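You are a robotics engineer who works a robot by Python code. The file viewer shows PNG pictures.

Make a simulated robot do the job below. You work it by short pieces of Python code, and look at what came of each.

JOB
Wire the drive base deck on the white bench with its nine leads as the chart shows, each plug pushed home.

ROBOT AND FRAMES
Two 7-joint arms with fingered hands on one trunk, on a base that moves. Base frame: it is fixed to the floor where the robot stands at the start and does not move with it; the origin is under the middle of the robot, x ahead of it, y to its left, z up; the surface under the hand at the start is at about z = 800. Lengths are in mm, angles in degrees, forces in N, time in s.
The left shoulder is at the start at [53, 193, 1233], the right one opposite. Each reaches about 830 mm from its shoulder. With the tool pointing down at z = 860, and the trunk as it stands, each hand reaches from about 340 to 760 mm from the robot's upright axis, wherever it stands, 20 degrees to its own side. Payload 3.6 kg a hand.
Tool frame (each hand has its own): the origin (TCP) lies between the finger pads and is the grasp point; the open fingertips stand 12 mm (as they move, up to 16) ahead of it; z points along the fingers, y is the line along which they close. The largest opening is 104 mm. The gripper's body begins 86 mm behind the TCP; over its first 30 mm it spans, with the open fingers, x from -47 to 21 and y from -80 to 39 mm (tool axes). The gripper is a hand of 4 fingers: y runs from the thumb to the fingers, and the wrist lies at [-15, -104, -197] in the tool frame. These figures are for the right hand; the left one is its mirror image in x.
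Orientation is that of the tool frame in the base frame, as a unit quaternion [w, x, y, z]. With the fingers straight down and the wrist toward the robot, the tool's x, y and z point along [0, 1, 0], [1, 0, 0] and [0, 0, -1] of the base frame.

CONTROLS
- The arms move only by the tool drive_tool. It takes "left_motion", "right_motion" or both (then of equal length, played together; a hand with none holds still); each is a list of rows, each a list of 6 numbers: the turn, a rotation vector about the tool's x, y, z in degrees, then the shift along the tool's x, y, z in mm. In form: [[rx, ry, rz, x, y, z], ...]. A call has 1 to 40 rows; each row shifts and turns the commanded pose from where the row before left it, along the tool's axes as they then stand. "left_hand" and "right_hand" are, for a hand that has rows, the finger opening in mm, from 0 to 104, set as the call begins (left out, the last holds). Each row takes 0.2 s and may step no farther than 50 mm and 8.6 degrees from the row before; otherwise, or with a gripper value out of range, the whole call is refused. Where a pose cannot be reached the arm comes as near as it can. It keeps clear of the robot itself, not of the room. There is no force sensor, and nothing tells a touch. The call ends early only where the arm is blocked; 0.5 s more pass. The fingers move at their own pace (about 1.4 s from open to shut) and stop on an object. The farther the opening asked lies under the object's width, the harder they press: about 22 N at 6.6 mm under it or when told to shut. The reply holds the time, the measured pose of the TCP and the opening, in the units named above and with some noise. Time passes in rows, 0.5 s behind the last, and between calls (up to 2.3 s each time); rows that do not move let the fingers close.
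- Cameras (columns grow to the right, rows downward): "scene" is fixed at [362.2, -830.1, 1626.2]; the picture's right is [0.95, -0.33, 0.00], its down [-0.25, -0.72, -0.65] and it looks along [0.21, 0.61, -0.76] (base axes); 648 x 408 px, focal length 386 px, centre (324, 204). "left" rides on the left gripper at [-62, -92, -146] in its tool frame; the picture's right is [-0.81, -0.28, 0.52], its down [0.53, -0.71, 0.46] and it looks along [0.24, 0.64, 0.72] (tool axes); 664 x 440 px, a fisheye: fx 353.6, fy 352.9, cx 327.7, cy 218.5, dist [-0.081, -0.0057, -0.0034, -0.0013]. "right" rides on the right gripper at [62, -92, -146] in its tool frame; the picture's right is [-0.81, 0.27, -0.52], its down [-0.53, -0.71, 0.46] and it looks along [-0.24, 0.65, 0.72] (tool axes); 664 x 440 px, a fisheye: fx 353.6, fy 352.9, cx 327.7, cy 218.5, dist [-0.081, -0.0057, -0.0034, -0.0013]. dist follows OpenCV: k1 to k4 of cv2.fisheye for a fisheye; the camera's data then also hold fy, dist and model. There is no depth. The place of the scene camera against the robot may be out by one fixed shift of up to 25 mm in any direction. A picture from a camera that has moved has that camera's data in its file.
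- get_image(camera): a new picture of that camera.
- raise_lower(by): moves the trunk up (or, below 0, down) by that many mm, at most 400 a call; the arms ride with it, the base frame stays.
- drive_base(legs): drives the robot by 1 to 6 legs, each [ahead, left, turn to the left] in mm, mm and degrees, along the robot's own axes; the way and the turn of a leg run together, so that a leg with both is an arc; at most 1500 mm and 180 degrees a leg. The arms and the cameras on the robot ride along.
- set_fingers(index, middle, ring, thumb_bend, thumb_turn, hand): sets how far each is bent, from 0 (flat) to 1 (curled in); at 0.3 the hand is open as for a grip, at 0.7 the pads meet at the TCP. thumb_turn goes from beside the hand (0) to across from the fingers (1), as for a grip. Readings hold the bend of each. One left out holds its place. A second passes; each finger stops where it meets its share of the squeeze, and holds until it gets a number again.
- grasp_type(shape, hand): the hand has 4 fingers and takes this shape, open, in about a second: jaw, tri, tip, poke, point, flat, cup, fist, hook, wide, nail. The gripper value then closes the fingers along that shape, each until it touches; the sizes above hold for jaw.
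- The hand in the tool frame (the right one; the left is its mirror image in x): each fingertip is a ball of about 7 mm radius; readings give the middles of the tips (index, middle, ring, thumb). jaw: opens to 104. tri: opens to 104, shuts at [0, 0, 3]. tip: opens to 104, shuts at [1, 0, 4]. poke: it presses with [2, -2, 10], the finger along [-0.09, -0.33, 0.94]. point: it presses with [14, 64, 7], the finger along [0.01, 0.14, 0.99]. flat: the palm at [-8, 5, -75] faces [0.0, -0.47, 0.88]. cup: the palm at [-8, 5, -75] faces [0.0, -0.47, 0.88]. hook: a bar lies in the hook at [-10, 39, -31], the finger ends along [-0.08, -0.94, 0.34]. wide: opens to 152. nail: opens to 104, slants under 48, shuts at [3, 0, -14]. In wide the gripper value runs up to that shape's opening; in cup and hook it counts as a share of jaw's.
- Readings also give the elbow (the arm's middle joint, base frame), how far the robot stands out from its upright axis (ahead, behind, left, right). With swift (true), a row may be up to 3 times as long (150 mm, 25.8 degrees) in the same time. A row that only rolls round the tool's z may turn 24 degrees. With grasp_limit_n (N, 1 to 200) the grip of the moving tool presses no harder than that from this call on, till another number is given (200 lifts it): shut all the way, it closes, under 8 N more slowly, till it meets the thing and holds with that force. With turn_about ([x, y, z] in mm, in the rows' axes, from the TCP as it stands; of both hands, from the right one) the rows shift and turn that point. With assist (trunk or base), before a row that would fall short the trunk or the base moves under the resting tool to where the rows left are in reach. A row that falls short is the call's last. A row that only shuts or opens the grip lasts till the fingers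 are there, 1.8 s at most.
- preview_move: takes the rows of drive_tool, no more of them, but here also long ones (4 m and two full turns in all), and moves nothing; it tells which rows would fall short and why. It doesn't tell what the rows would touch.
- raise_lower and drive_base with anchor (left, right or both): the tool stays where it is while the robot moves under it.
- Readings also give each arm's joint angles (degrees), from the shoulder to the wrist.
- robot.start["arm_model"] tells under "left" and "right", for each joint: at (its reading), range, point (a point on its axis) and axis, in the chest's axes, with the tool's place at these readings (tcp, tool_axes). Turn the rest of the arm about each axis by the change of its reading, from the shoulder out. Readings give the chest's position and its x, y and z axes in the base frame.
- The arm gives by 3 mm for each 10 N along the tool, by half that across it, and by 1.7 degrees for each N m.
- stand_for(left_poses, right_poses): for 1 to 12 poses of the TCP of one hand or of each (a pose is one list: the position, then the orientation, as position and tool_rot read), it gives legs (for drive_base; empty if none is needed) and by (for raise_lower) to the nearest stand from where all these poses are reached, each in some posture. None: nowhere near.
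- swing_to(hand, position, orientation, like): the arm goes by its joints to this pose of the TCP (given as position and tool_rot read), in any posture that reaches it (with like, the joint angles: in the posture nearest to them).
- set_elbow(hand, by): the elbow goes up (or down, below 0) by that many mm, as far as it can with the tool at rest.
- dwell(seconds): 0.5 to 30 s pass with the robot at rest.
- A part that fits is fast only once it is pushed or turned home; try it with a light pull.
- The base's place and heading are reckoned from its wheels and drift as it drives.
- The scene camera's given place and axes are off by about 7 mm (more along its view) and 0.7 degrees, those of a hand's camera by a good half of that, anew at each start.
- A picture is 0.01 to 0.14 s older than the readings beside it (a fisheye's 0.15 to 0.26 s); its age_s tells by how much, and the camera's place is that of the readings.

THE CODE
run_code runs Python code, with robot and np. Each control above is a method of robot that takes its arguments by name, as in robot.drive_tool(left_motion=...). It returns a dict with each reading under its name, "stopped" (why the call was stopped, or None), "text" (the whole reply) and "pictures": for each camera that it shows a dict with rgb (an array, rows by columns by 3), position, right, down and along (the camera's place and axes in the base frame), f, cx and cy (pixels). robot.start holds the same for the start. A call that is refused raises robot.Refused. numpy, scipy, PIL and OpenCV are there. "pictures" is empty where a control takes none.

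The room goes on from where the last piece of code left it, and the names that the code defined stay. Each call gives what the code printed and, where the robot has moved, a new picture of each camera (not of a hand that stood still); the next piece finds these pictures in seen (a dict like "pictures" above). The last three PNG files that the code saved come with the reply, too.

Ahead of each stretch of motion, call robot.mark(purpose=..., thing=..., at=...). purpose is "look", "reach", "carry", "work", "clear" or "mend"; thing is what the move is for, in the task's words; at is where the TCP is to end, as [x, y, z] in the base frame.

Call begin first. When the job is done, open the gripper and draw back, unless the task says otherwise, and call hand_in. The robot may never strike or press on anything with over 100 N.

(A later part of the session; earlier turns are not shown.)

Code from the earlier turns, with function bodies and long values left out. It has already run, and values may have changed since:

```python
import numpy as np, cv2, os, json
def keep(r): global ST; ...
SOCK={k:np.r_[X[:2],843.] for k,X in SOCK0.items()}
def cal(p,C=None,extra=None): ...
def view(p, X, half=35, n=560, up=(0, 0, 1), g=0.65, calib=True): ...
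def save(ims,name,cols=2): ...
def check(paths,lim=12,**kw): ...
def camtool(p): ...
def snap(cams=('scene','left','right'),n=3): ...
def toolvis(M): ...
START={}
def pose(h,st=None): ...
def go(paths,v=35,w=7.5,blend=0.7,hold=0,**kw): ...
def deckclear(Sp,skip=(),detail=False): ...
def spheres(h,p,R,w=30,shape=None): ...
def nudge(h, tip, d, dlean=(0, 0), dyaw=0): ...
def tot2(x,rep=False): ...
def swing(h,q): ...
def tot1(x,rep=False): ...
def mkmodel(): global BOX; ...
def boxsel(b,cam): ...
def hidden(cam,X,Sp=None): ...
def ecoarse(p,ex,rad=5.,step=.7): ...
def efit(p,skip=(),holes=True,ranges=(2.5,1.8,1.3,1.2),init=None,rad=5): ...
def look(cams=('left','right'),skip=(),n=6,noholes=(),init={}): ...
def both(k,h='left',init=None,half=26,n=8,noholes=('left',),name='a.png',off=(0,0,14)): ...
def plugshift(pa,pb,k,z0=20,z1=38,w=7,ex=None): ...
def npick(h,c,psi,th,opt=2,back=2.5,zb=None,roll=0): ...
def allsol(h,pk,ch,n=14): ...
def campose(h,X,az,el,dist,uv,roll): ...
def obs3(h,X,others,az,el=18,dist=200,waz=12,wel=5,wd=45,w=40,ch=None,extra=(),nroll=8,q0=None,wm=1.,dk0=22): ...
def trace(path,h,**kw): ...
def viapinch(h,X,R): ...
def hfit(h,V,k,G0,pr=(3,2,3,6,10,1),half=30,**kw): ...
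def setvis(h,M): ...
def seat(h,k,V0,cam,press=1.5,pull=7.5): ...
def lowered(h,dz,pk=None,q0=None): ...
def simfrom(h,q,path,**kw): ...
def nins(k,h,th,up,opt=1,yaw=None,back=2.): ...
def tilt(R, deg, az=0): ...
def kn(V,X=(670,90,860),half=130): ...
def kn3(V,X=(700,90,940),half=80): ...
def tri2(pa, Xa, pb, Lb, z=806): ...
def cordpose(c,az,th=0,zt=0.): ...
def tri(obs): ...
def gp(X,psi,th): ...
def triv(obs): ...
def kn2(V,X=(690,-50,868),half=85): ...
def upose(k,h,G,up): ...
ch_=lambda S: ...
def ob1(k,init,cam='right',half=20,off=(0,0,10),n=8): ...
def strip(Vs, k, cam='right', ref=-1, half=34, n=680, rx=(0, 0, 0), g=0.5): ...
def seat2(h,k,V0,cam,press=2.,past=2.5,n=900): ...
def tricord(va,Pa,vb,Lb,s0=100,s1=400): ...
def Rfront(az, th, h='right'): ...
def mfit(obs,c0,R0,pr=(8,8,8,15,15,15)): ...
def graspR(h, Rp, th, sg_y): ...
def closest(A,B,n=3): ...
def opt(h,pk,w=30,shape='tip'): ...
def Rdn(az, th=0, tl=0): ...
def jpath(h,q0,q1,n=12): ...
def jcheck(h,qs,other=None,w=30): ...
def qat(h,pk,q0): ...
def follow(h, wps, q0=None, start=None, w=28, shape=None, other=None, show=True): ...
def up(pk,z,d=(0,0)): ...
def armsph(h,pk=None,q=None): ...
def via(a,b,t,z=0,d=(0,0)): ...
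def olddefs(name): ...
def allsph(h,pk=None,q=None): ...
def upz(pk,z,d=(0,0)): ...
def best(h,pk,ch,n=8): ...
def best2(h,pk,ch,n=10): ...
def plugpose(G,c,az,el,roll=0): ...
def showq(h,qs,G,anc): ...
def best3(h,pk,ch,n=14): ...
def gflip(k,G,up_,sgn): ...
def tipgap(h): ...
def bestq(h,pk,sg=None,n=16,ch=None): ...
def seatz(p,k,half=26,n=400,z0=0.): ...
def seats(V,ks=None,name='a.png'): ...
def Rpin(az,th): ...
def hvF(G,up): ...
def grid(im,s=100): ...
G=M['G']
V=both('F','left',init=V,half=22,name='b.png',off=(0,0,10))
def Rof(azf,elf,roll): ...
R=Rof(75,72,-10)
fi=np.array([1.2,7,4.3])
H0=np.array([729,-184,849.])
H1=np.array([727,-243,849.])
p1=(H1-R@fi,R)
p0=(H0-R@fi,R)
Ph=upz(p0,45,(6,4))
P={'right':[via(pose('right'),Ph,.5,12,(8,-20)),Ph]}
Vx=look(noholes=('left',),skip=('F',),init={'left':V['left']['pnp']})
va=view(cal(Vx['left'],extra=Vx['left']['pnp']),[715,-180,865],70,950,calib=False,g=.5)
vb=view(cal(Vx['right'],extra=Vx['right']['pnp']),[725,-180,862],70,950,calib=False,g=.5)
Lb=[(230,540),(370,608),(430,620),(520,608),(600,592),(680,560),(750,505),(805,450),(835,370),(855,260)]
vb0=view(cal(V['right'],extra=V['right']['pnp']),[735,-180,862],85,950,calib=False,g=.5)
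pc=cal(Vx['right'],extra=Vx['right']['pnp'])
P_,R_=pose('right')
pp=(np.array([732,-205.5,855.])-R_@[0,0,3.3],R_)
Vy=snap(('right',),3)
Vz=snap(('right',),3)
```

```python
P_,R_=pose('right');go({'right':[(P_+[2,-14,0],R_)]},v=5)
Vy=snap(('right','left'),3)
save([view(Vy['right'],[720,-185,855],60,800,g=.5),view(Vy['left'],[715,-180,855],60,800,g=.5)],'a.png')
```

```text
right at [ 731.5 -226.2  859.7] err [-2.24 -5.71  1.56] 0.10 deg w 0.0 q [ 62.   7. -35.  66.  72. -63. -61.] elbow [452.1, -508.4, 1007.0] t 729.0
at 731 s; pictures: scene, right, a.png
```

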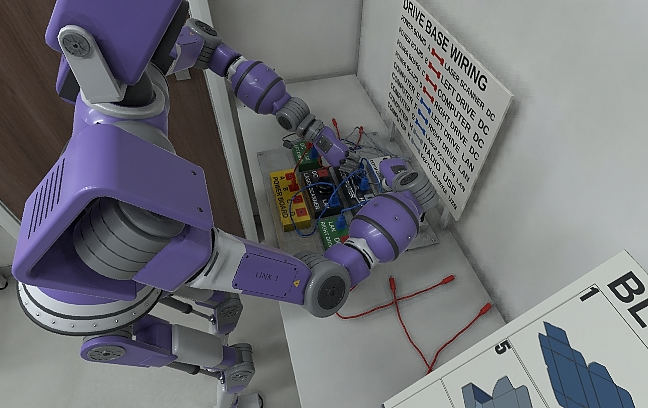

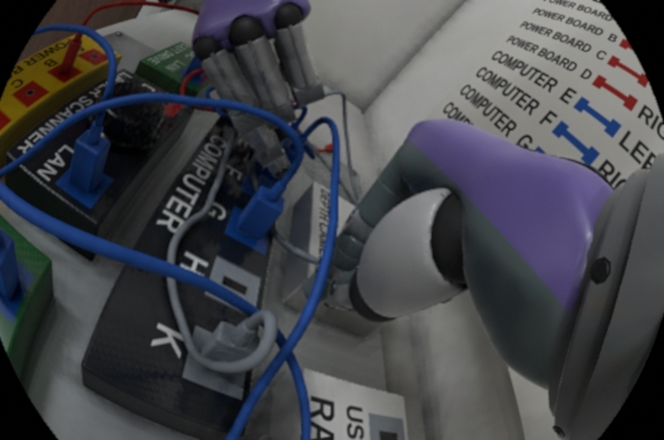

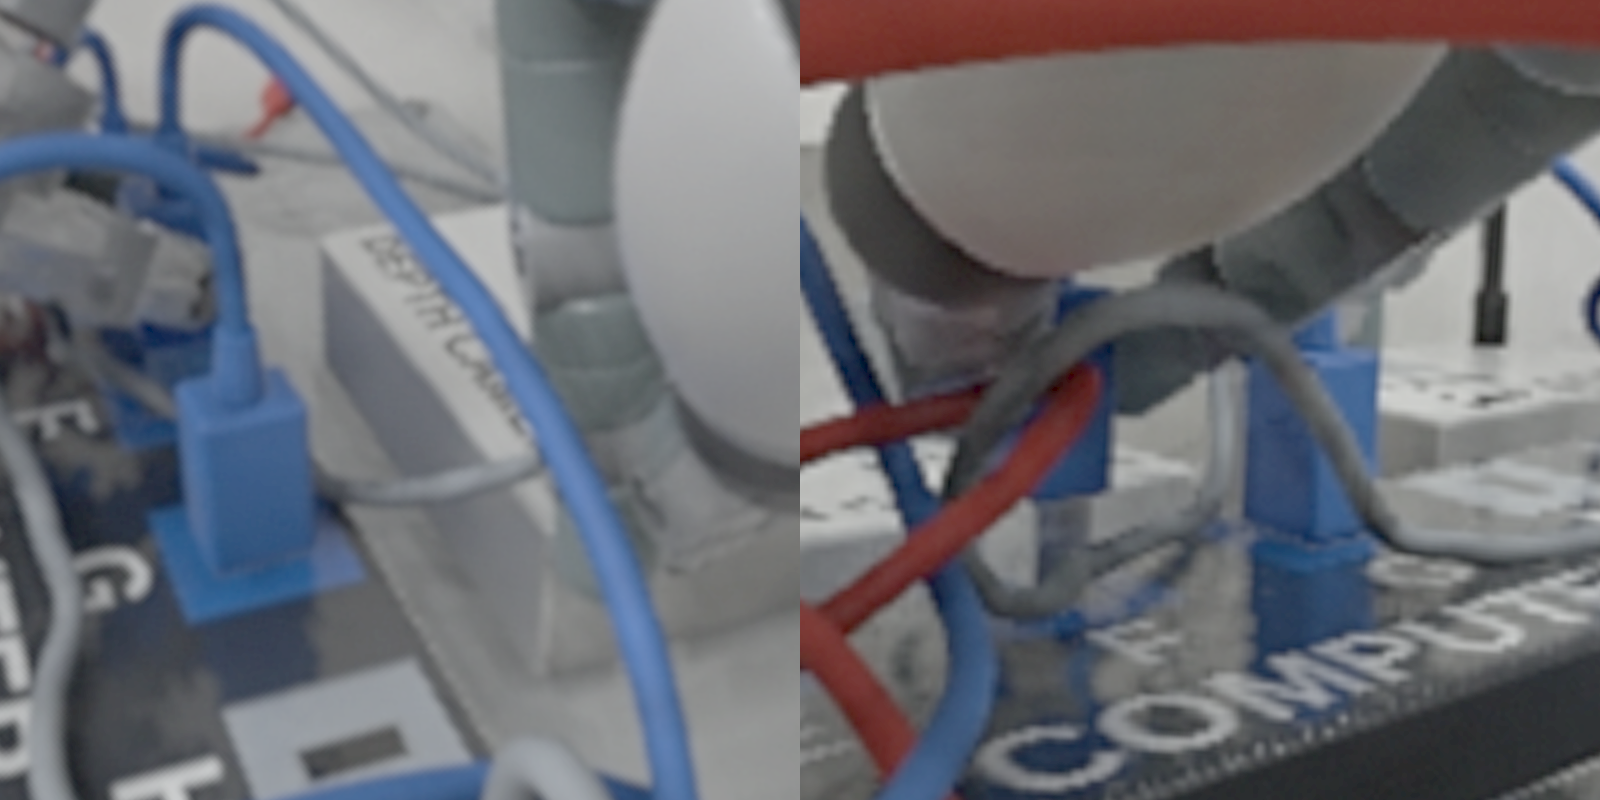

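```python
efit(Vy['right'],('F',),True);pc=cal(Vy['right'],extra=Vy['right']['pnp']);print(camtool(pc)[0],pose('right')[0],ST['right_position'])
vb1=view(pc,[720,-185,855],60,800,calib=False,g=.5)
print(tricord(vb1,[(340,488),(400,492),(470,480),(530,465)],vb0,[(300,520),(320,565),(350,580),(450,575),(520,545),(600,460),(680,340)]))
P_,R_=pose('right')
pp=(np.array([723,-192,845.5])-R_@[0,0,3.3],R_)
go({'right':[(P_+[-2,0,8],R_),upz(pp,21),pp]},v=8,right_hand=22,blend=.4)
Vy=look(('right',),skip=('F',),n=4);pc=cal(Vy['right'],extra=Vy['right']['pnp']);print(camtool(pc)[0],pp[0])
save([view(Vy['right'],[720,-185,850],45,800,g=.5)],'a.png',1)
```

```text
right 1 809 med 0.30 [ 0.11 -0.13 -0.07 -1.52  4.43  0.39] sd [0.11 0.1  0.12]
[ 734.78 -217.89  856.72] [ 733.74 -220.49  858.14] [731.5, -226.2, 859.7]
[[ 711.3 -181.7  839.1    3.2]
 [ 714.2 -197.3  847.9   12.1]
 [ 717.4 -211.9  858.9    8.4]
 [ 719.9 -222.4  867.4    1. ]]
right at [ 720.2 -197.9  851.1] err [-2.54 -4.91  2.46] 0.10 deg w 22.8 q [ 61.   4. -37.  66.  69. -61. -59.] elbow [448.8, -491.4, 1002.2] t 735.4
right 1 691 med 0.31 [ 0.11 -0.07  0.04 -1.3   2.53 -0.06] sd [0.1  0.1  0.15]
[ 723.55 -190.76  847.74] [ 722.74 -192.99  848.64]
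at 735 s; pictures: scene, right, a.png
```

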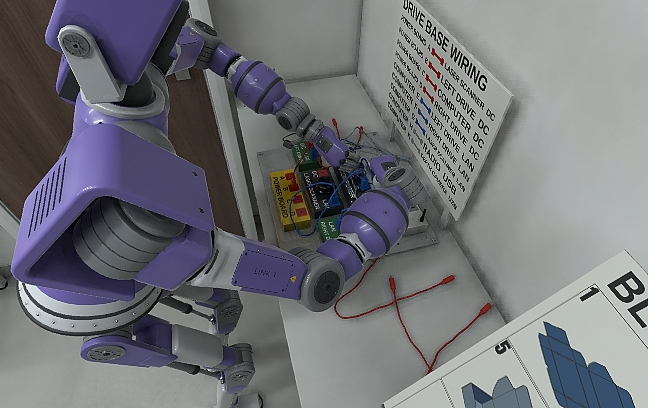

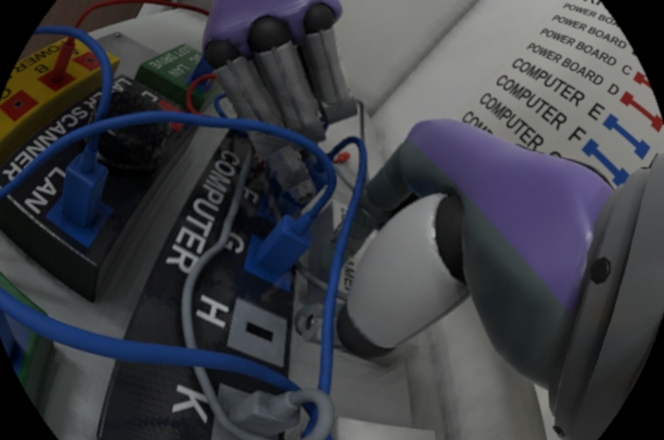

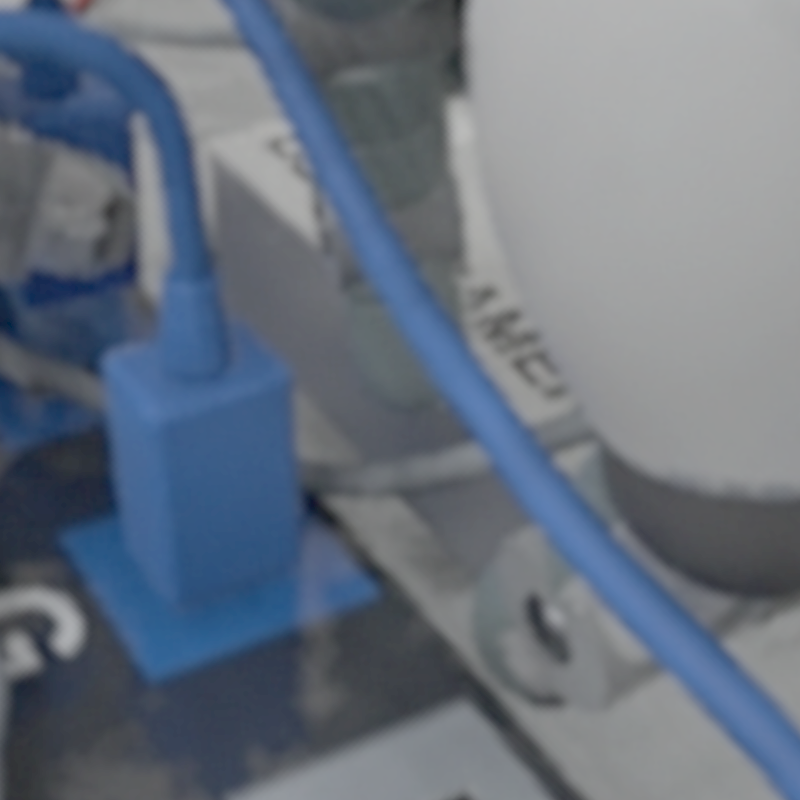

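```python
P_,R_=pose('right');go({'right':[(P_+[0,0,-1.5],R_)]},v=3)
r=keep(robot.drive_tool(right_motion=[[0]*6],right_hand=0));print(ST['right_gripper_width'],tipgap('right'),ST['right_fingertips'])
P_,R_=pose('right');go({'right':[(P_+[-1,-22,4],R_)]},v=5)
Vy=snap(('right','left'),3);print(tipgap('right'))
save([view(Vy['right'],[710,-175,850],50,800,g=.5),view(Vy['left'],[705,-165,855],50,800,g=.5)],'a.png')
```

```text
right at [ 720.8 -198.3  847.7] err [-1.94 -5.31  0.56] 0.20 deg w 22.8 q [ 61.   4. -37.  65.  69. -60. -59.] elbow [447.2, -495.0, 1001.5] t 736.3
0.3 18.4 [[1.5, 8.8, 4.7], [-8.8, -4.3, -46.8], [-24.5, -7.0, -55.3], [0.1, -9.4, 2.8]]
right at [ 719.7 -219.1  852.2] err [-2.04 -4.11  1.06] 0.20 deg w 0.0 q [ 60.   7. -36.  68.  70. -62. -59.] elbow [440.8, -509.3, 996.1] t 739.3
13.6
at 742 s; pictures: scene, right, a.png
```

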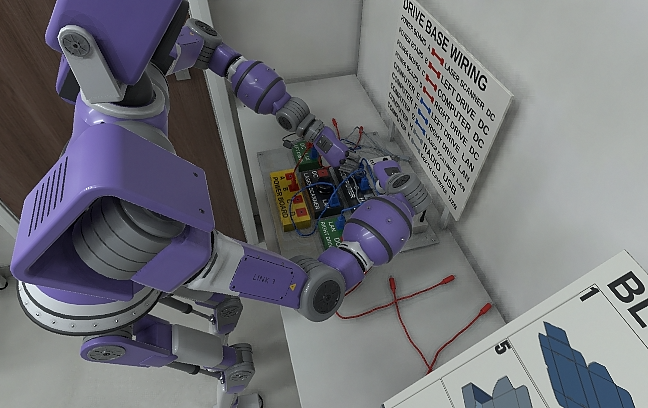

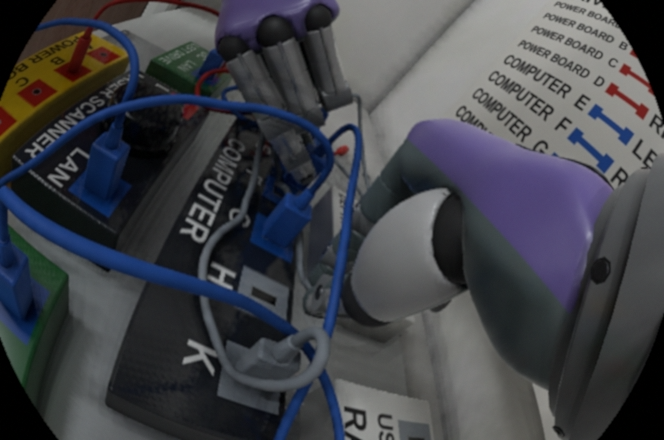

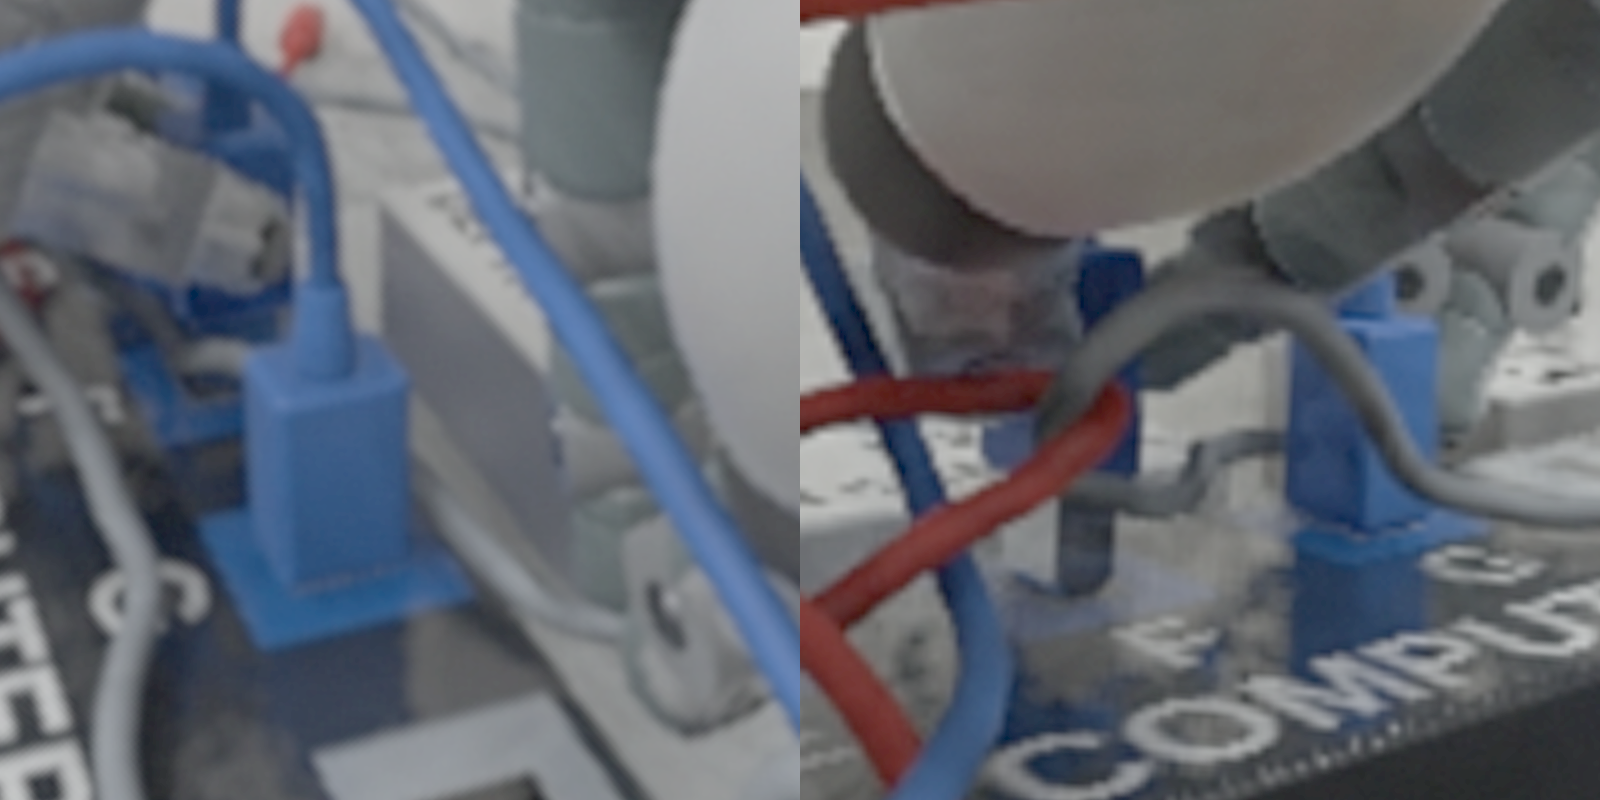

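```python
PL,RL=pose('left');go({'left':[(PL+[9,7,1.5],RL)]},v=5)
P_,R_=pose('right');go({'right':[(P_+[-2,-14,20],R_)]},v=6)
Vy=snap(('right','left'),3);print(tipgap('right'))
save([view(Vy['right'],[700,-165,855],50,800,g=.5),view(Vy['left'],[700,-160,855],50,800,g=.5)],'a.png')
```

```text
left at [ 701.9 -134.4  870.4] err [ 0.31 -0.1   0.44] 0.36 deg w 9.3 q [ 78.  63. -93. 103.  52.   4. -46.] elbow [372.2, 161.2, 1134.3] t 745.1
right at [ 718.4 -234.5  871.5] err [-1.34 -5.51  0.36] 0.20 deg w 0.0 q [ 60.  10. -35.  73.  71. -65. -56.] elbow [441.8, -523.3, 997.5] t 746.8
13.6
at 747 s; pictures: scene, right, left, a.png
```

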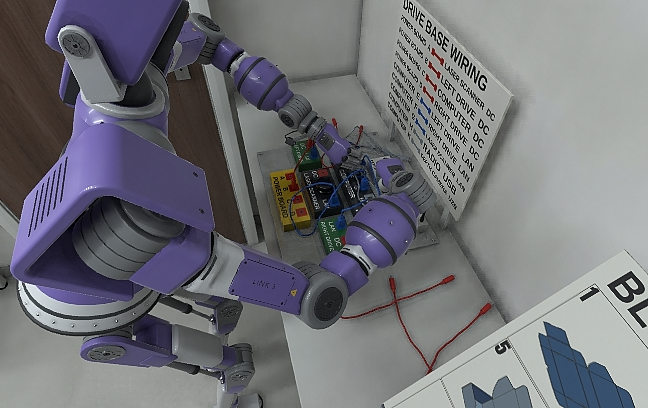

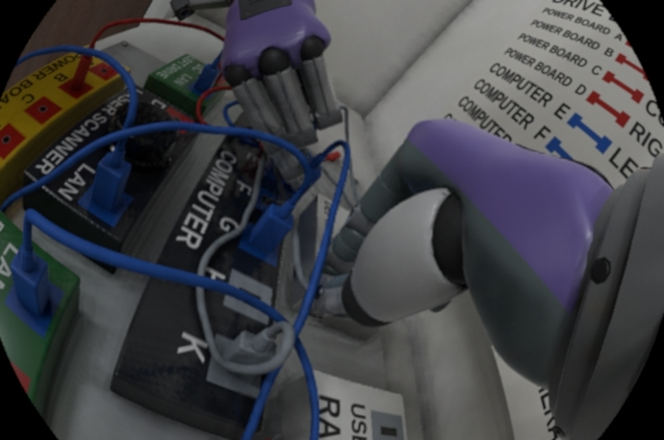

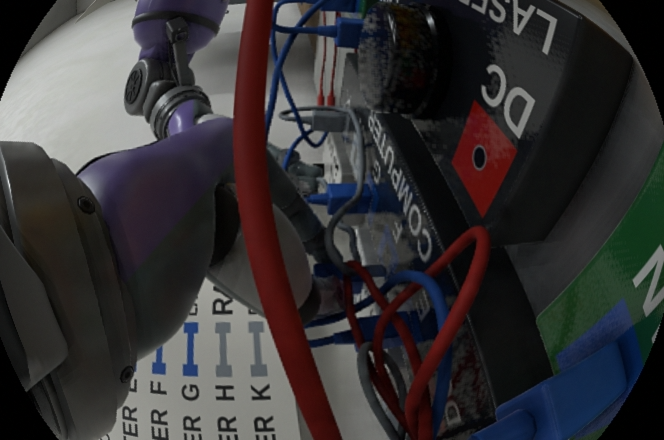

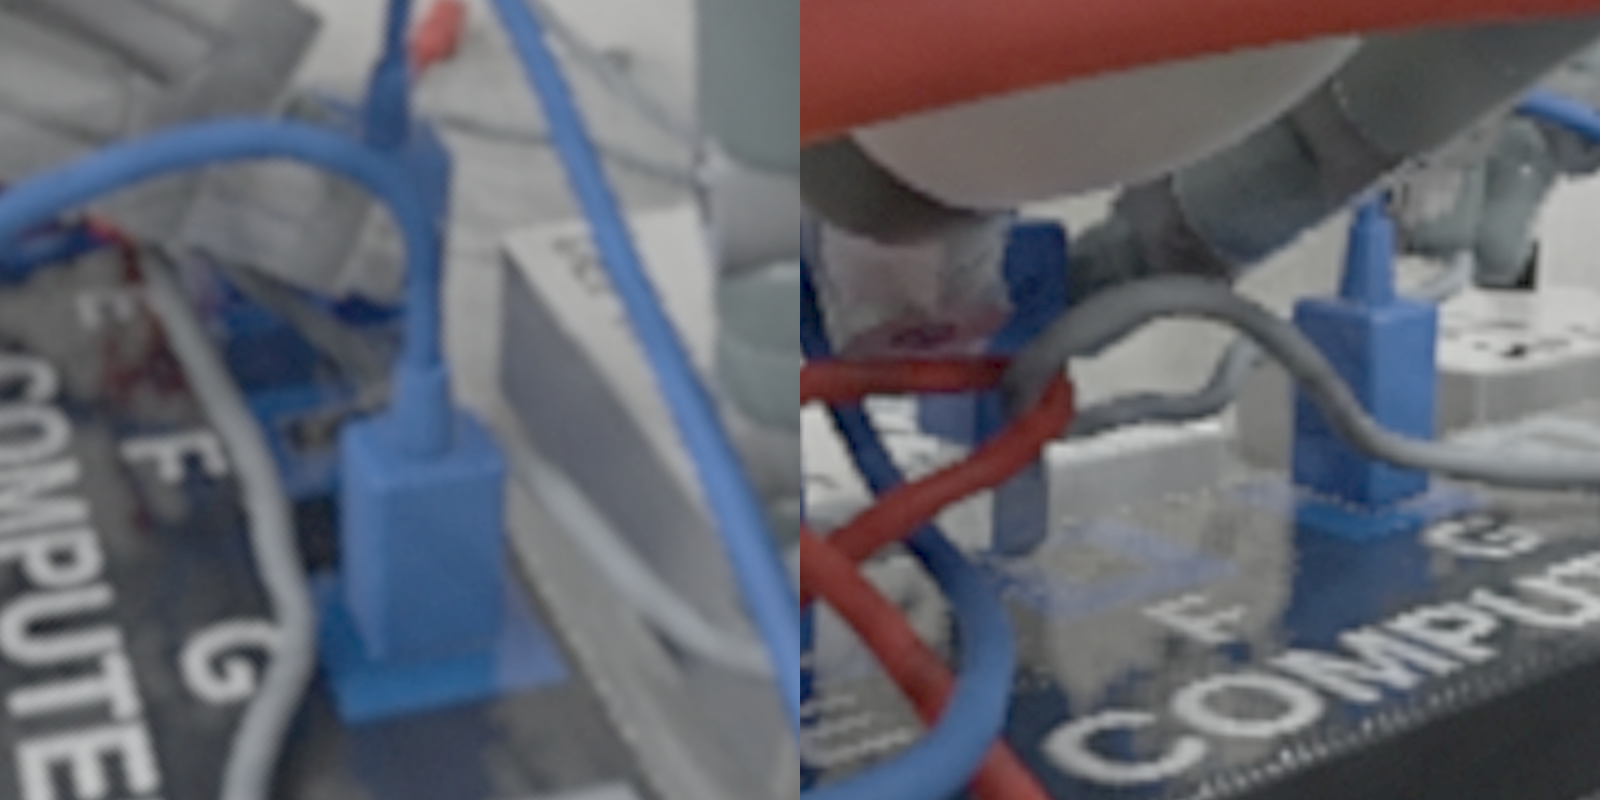

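```python
V=both('F','left',init={'left':V['left']},half=26,name='b.png',off=(0,0,10));M=hfit('left',V,'F',G,pr=(3,2,3,6,10,4))
```

```text
left 0 688 med 0.48 [-0.12  0.12  0.1   0.25 -1.32 -0.49] sd [0.1  0.06 0.1 ]
right 1 874 med 0.33 [ 0.07 -0.02  0.03 -0.95  4.96  0.38] sd [0.11 0.1  0.13]
left picture right [-0.62 -0.78  0.  ] elev 16 px/mm 15.0
right picture right [ 0.96 -0.29  0.  ] elev 31 px/mm 15.0
x [ 0.77 -0.75 -0.31  3.49  2.55 -1.7 ] 
sd [0.07 0.08 0.14 0.32 0.76 1.46] inl [36, 78] med res 0.26
tip-socket [8.59 5.76 2.23] lean x,y deg [-3.45 -2.31] yaw 1.9 | G [ 0.12 -1.58  5.85] axis [-0.82 -0.1   0.56] vis-kin [-0.38 -0.02 -0.82]
at 747 s; pictures: b.png, a.png
```

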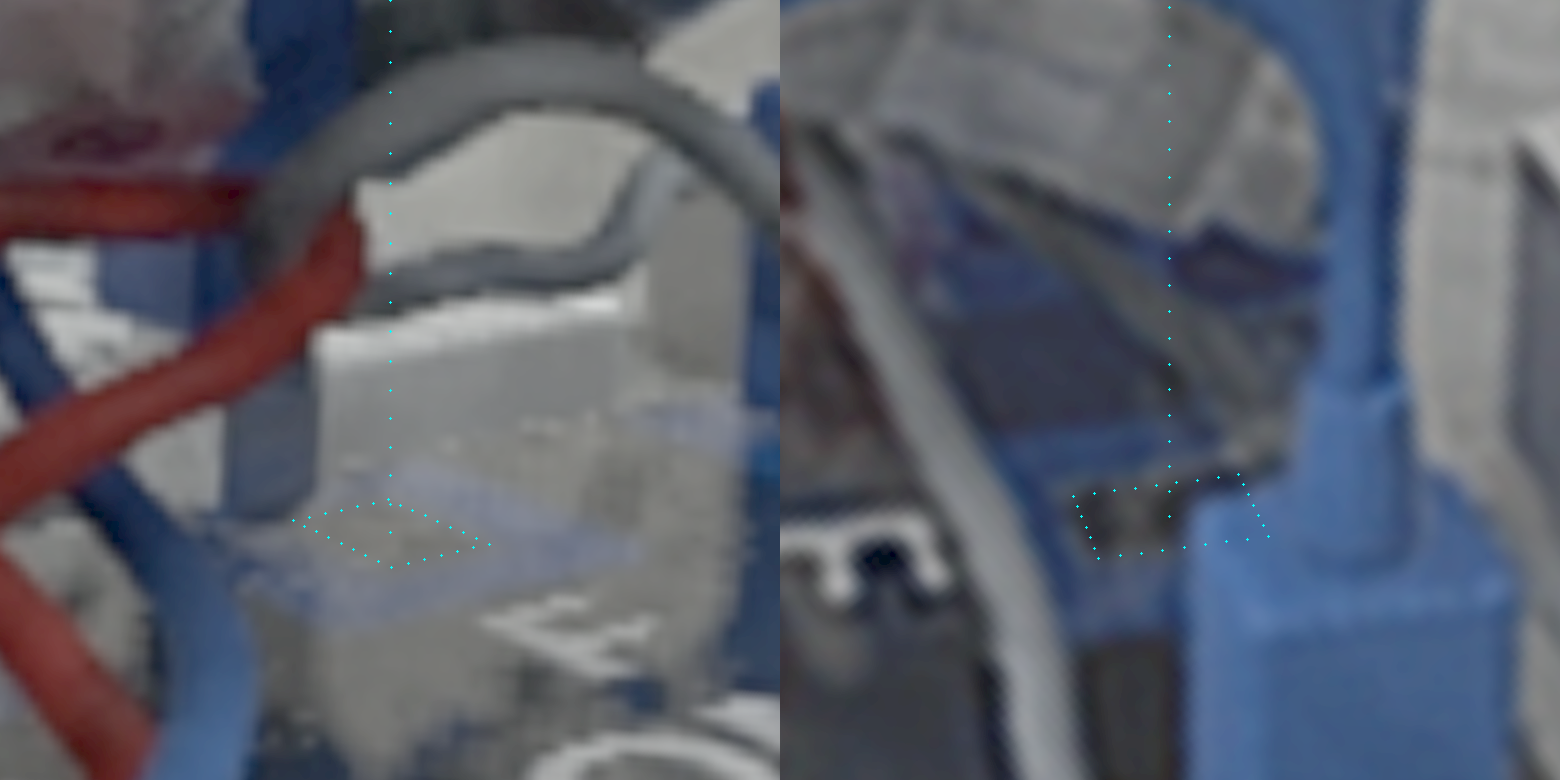

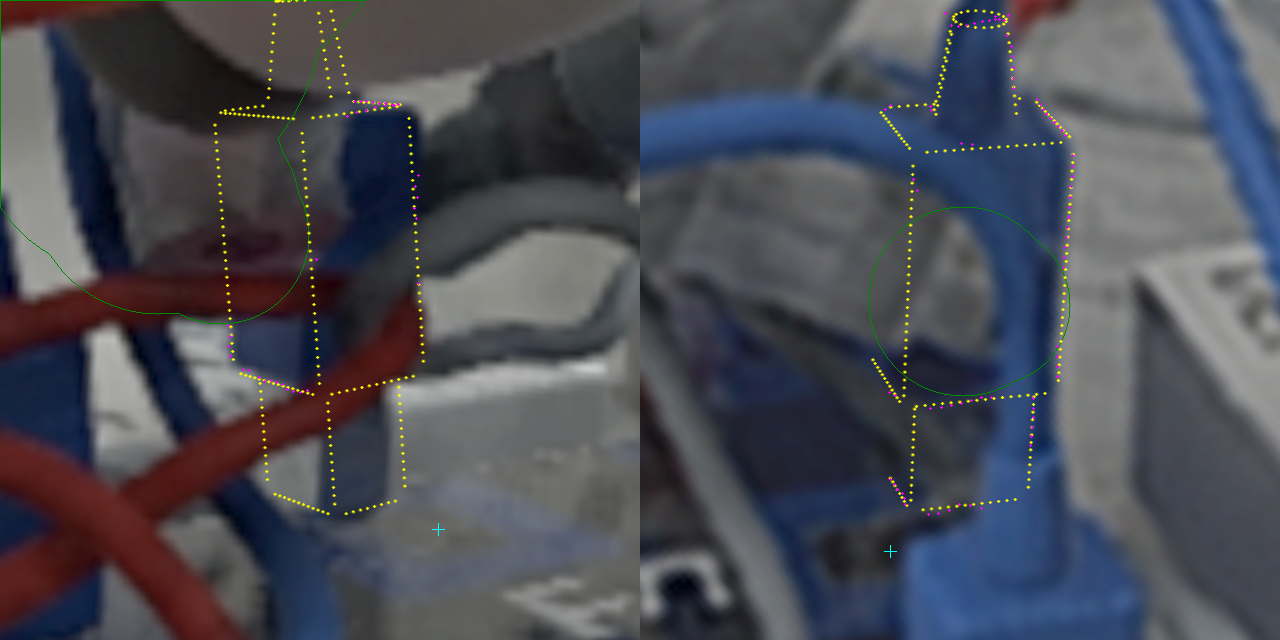

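```python
robot.mark(purpose='carry',thing='blue lead plug into computer port F',at=[693,-140,865])
G=M['G'];START.pop('left',None);PL,RL=PL+[9,7,1.5],RL;START['left']=(PL,RL)
tip=M['tip']+(PL-toolvis(M))
go({'left':[nudge('left',tip,(-8.8,-6.8,-0.2),dlean=(2,-1))]},v=4,w=2)
V=both('F','left',init={'left':V['left']},half=22,name='b.png',off=(0,0,10));M=hfit('left',V,'F',G,pr=(3,2,3,6,10,4))
```

```text
left at [ 694.1 -140.   868.7] err [ 2.29  0.61 -0.93] 0.53 deg w 9.3 q [ 69.  63. -84. 105.  51.   4. -50.] elbow [363.3, 163.1, 1119.2] t 748.1
left 0 634 med 0.40 [ 0.06  0.31  0.02 -0.35 -0.03  2.15] sd [0.07 0.06 0.07]
right 1 847 med 0.33 [ 0.06  0.02  0.04 -1.19  4.35  0.52] sd [0.11 0.11 0.13]
left picture right [-0.59 -0.81  0.  ] elev 14 px/mm 17.7
right picture right [ 0.96 -0.29  0.  ] elev 31 px/mm 17.7
x [ -0.35  -3.51  -2.87 -11.52   2.07  -1.79] 
sd [0.12 0.09 0.16 0.28 0.8  1.88] inl [26, 51] med res 0.22
tip-socket [ 9.69 -3.73  3.31] lean x,y deg [ 9.64 -5.2 ] yaw 3.9 | G [2.21 1.24 8.74] axis [-0.69 -0.06  0.72] vis-kin [-0.52  0.55  1.04]
at 748 s; pictures: scene, left, b.png, a.png
```

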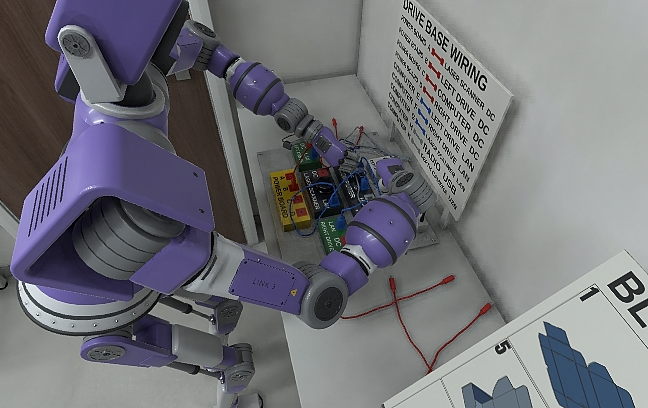

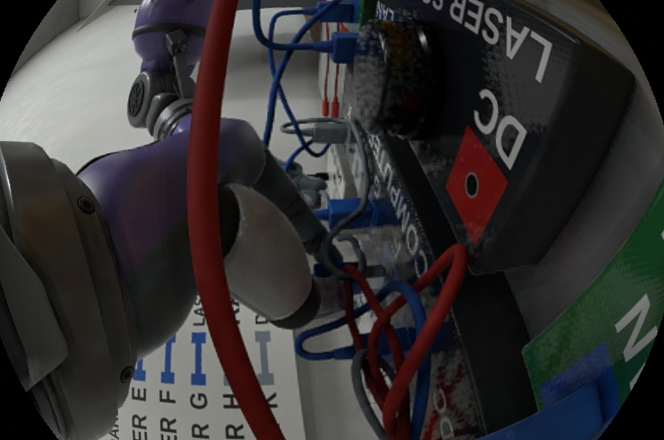

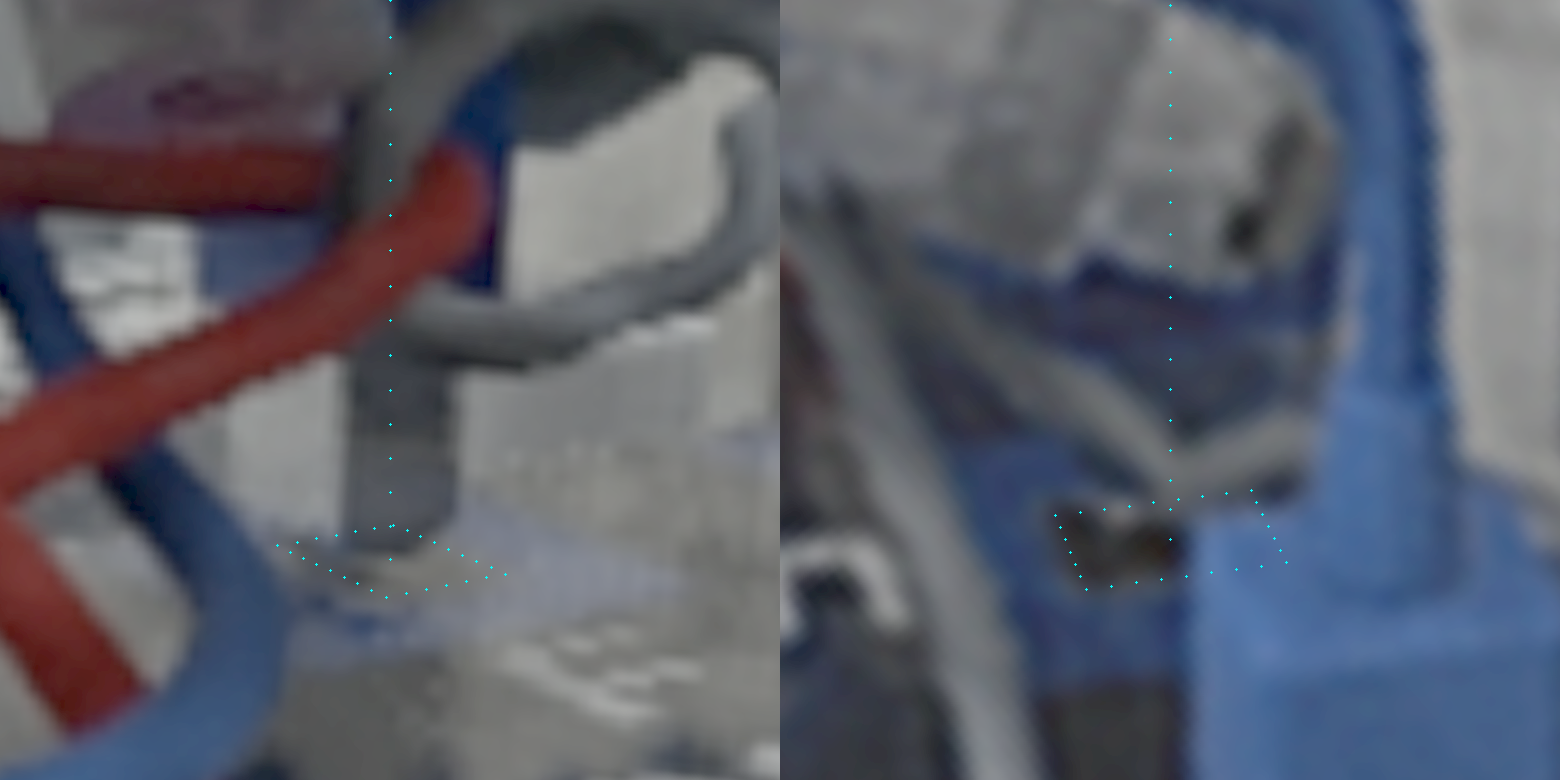

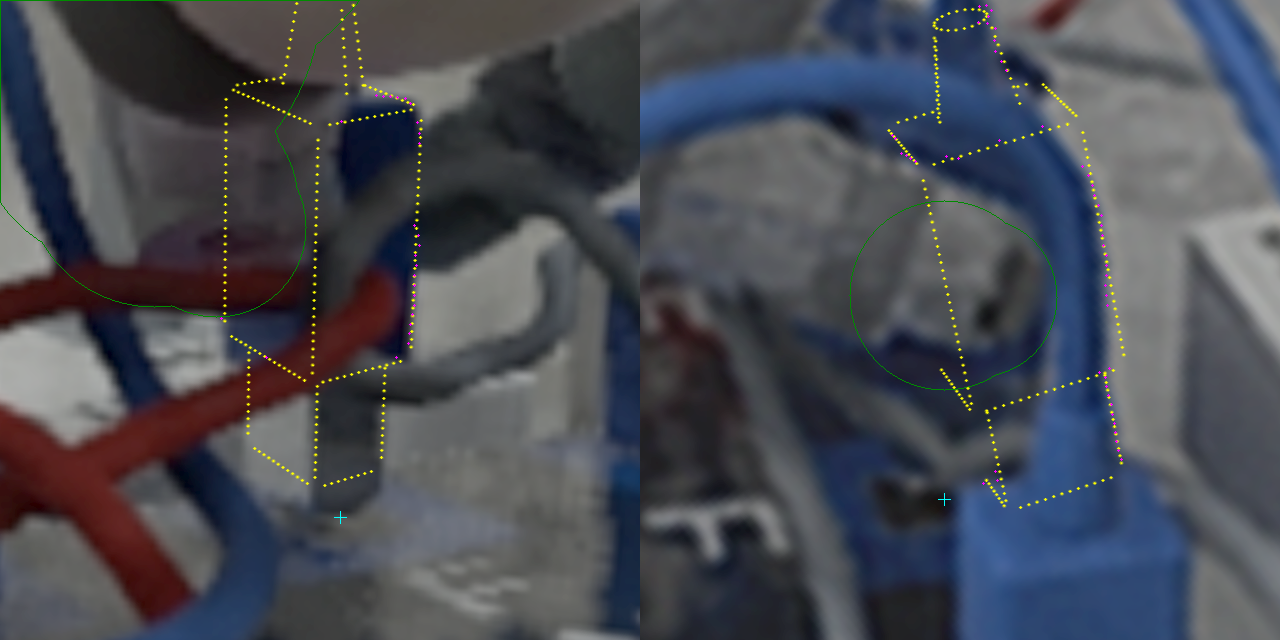

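```python
def bviews(V,k,half=22,off=(0,0,10)): return [view(cal(V[c],extra=V[c]['pnp']),SOCK[k]+off,half,780,calib=False,g=.5) for c in ('left','right')]
vl,vr=bviews(V,'F')
T=tricord(vl,[(350,250),(380,295),(430,320),(480,330),(530,338),(640,300),(715,262),(750,200),(755,120)],vr,[(20,150),(120,280),(250,370),(390,470),(520,425),(620,450),(780,600)]);T[:,:3]-=SOCK['F'];print(T)
va=view(cal(V['left'],extra=V['left']['pnp']),[700,-170,858],55,950,calib=False,g=.5)
vb=view(cal(V['right'],extra=V['right']['pnp']),[700,-175,858],60,950,calib=False,g=.45)
save([grid(va['rgb']),grid(vb['rgb'])],'a.png')
```

```text
[[-16.78  14.66  22.57  35.2 ]
 [-17.08  12.96  20.17   1.4 ]
 [-15.38   8.66  17.97   0.9 ]
 [-13.58   4.06  16.57   0.7 ]
 [ -8.38  -3.44  14.07   0.8 ]
 [ -4.58 -14.54  14.07   1.9 ]
 [ -6.08 -18.84  16.07  16.9 ]
 [ -8.98 -18.74  20.17   0.9 ]
 [-18.38 -10.44  26.77   0.8 ]]
at 748 s; pictures: a.png
```

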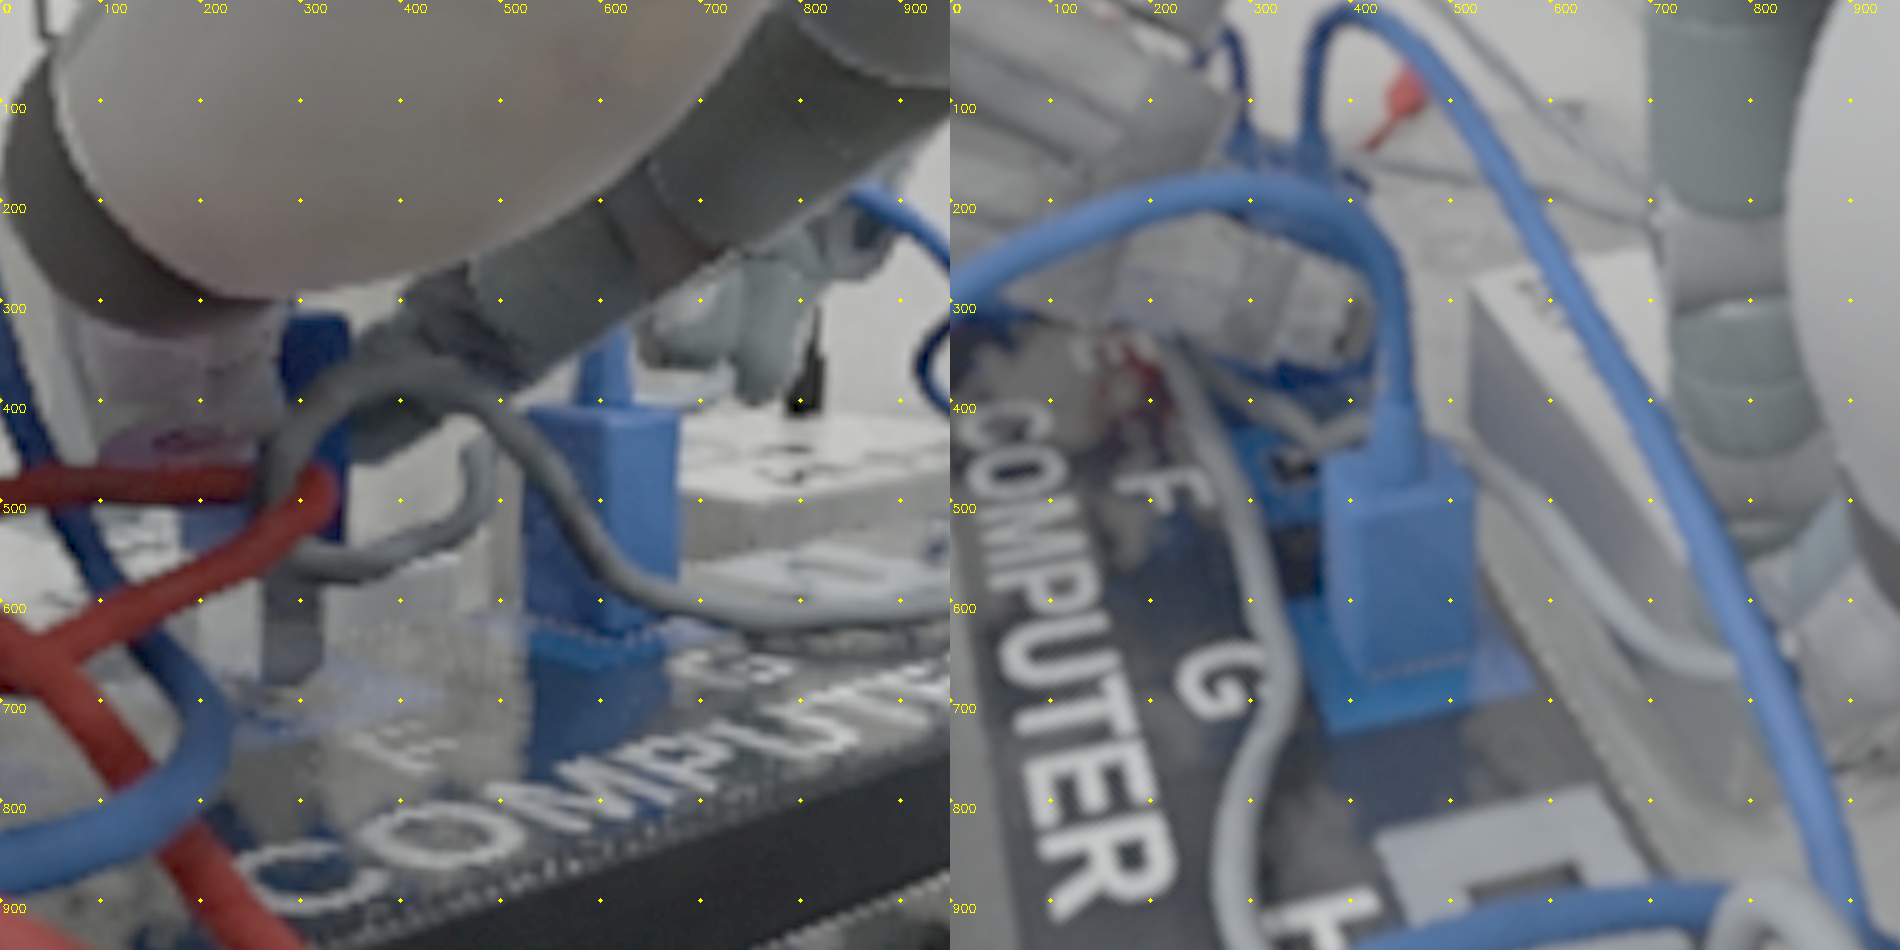

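```python
robot.mark(purpose='mend',thing='hold grey cord away from port F',at=[714,-250,875])
P_,R_=pose('right');go({'right':[(P_+[-5,-17,3],R_)]},v=5)
V=both('F','left',init={'left':V['left']},half=22,name='b.png',off=(0,0,10));print(tipgap('right'))
va=view(cal(V['left'],extra=V['left']['pnp']),[700,-170,858],55,950,calib=False,g=.5)
vb=view(cal(V['right'],extra=V['right']['pnp']),[700,-175,858],60,950,calib=False,g=.45)
save([grid(va['rgb']),grid(vb['rgb'])],'a.png')
```

```text
right at [ 713.2 -249.6  875.6] err [-1.54 -3.61  1.46] 0.28 deg w 0.0 q [ 59.  12. -34.  76.  72. -66. -56.] elbow [433.3, -536.4, 998.3] t 749.8
left 0 645 med 0.44 [ 0.05  0.18  0.29 -1.1  -1.21  1.28] sd [0.06 0.05 0.07]
right 3 973 med 0.36 [ 0.02  0.08  0.02 -1.71  4.51 -0.71] sd [0.14 0.1  0.12]
left picture right [-0.58 -0.81  0.  ] elev 14 px/mm 17.7
right picture right [ 0.96 -0.3   0.  ] elev 29 px/mm 17.7
13.6
at 750 s; pictures: scene, right, b.png, a.png
```

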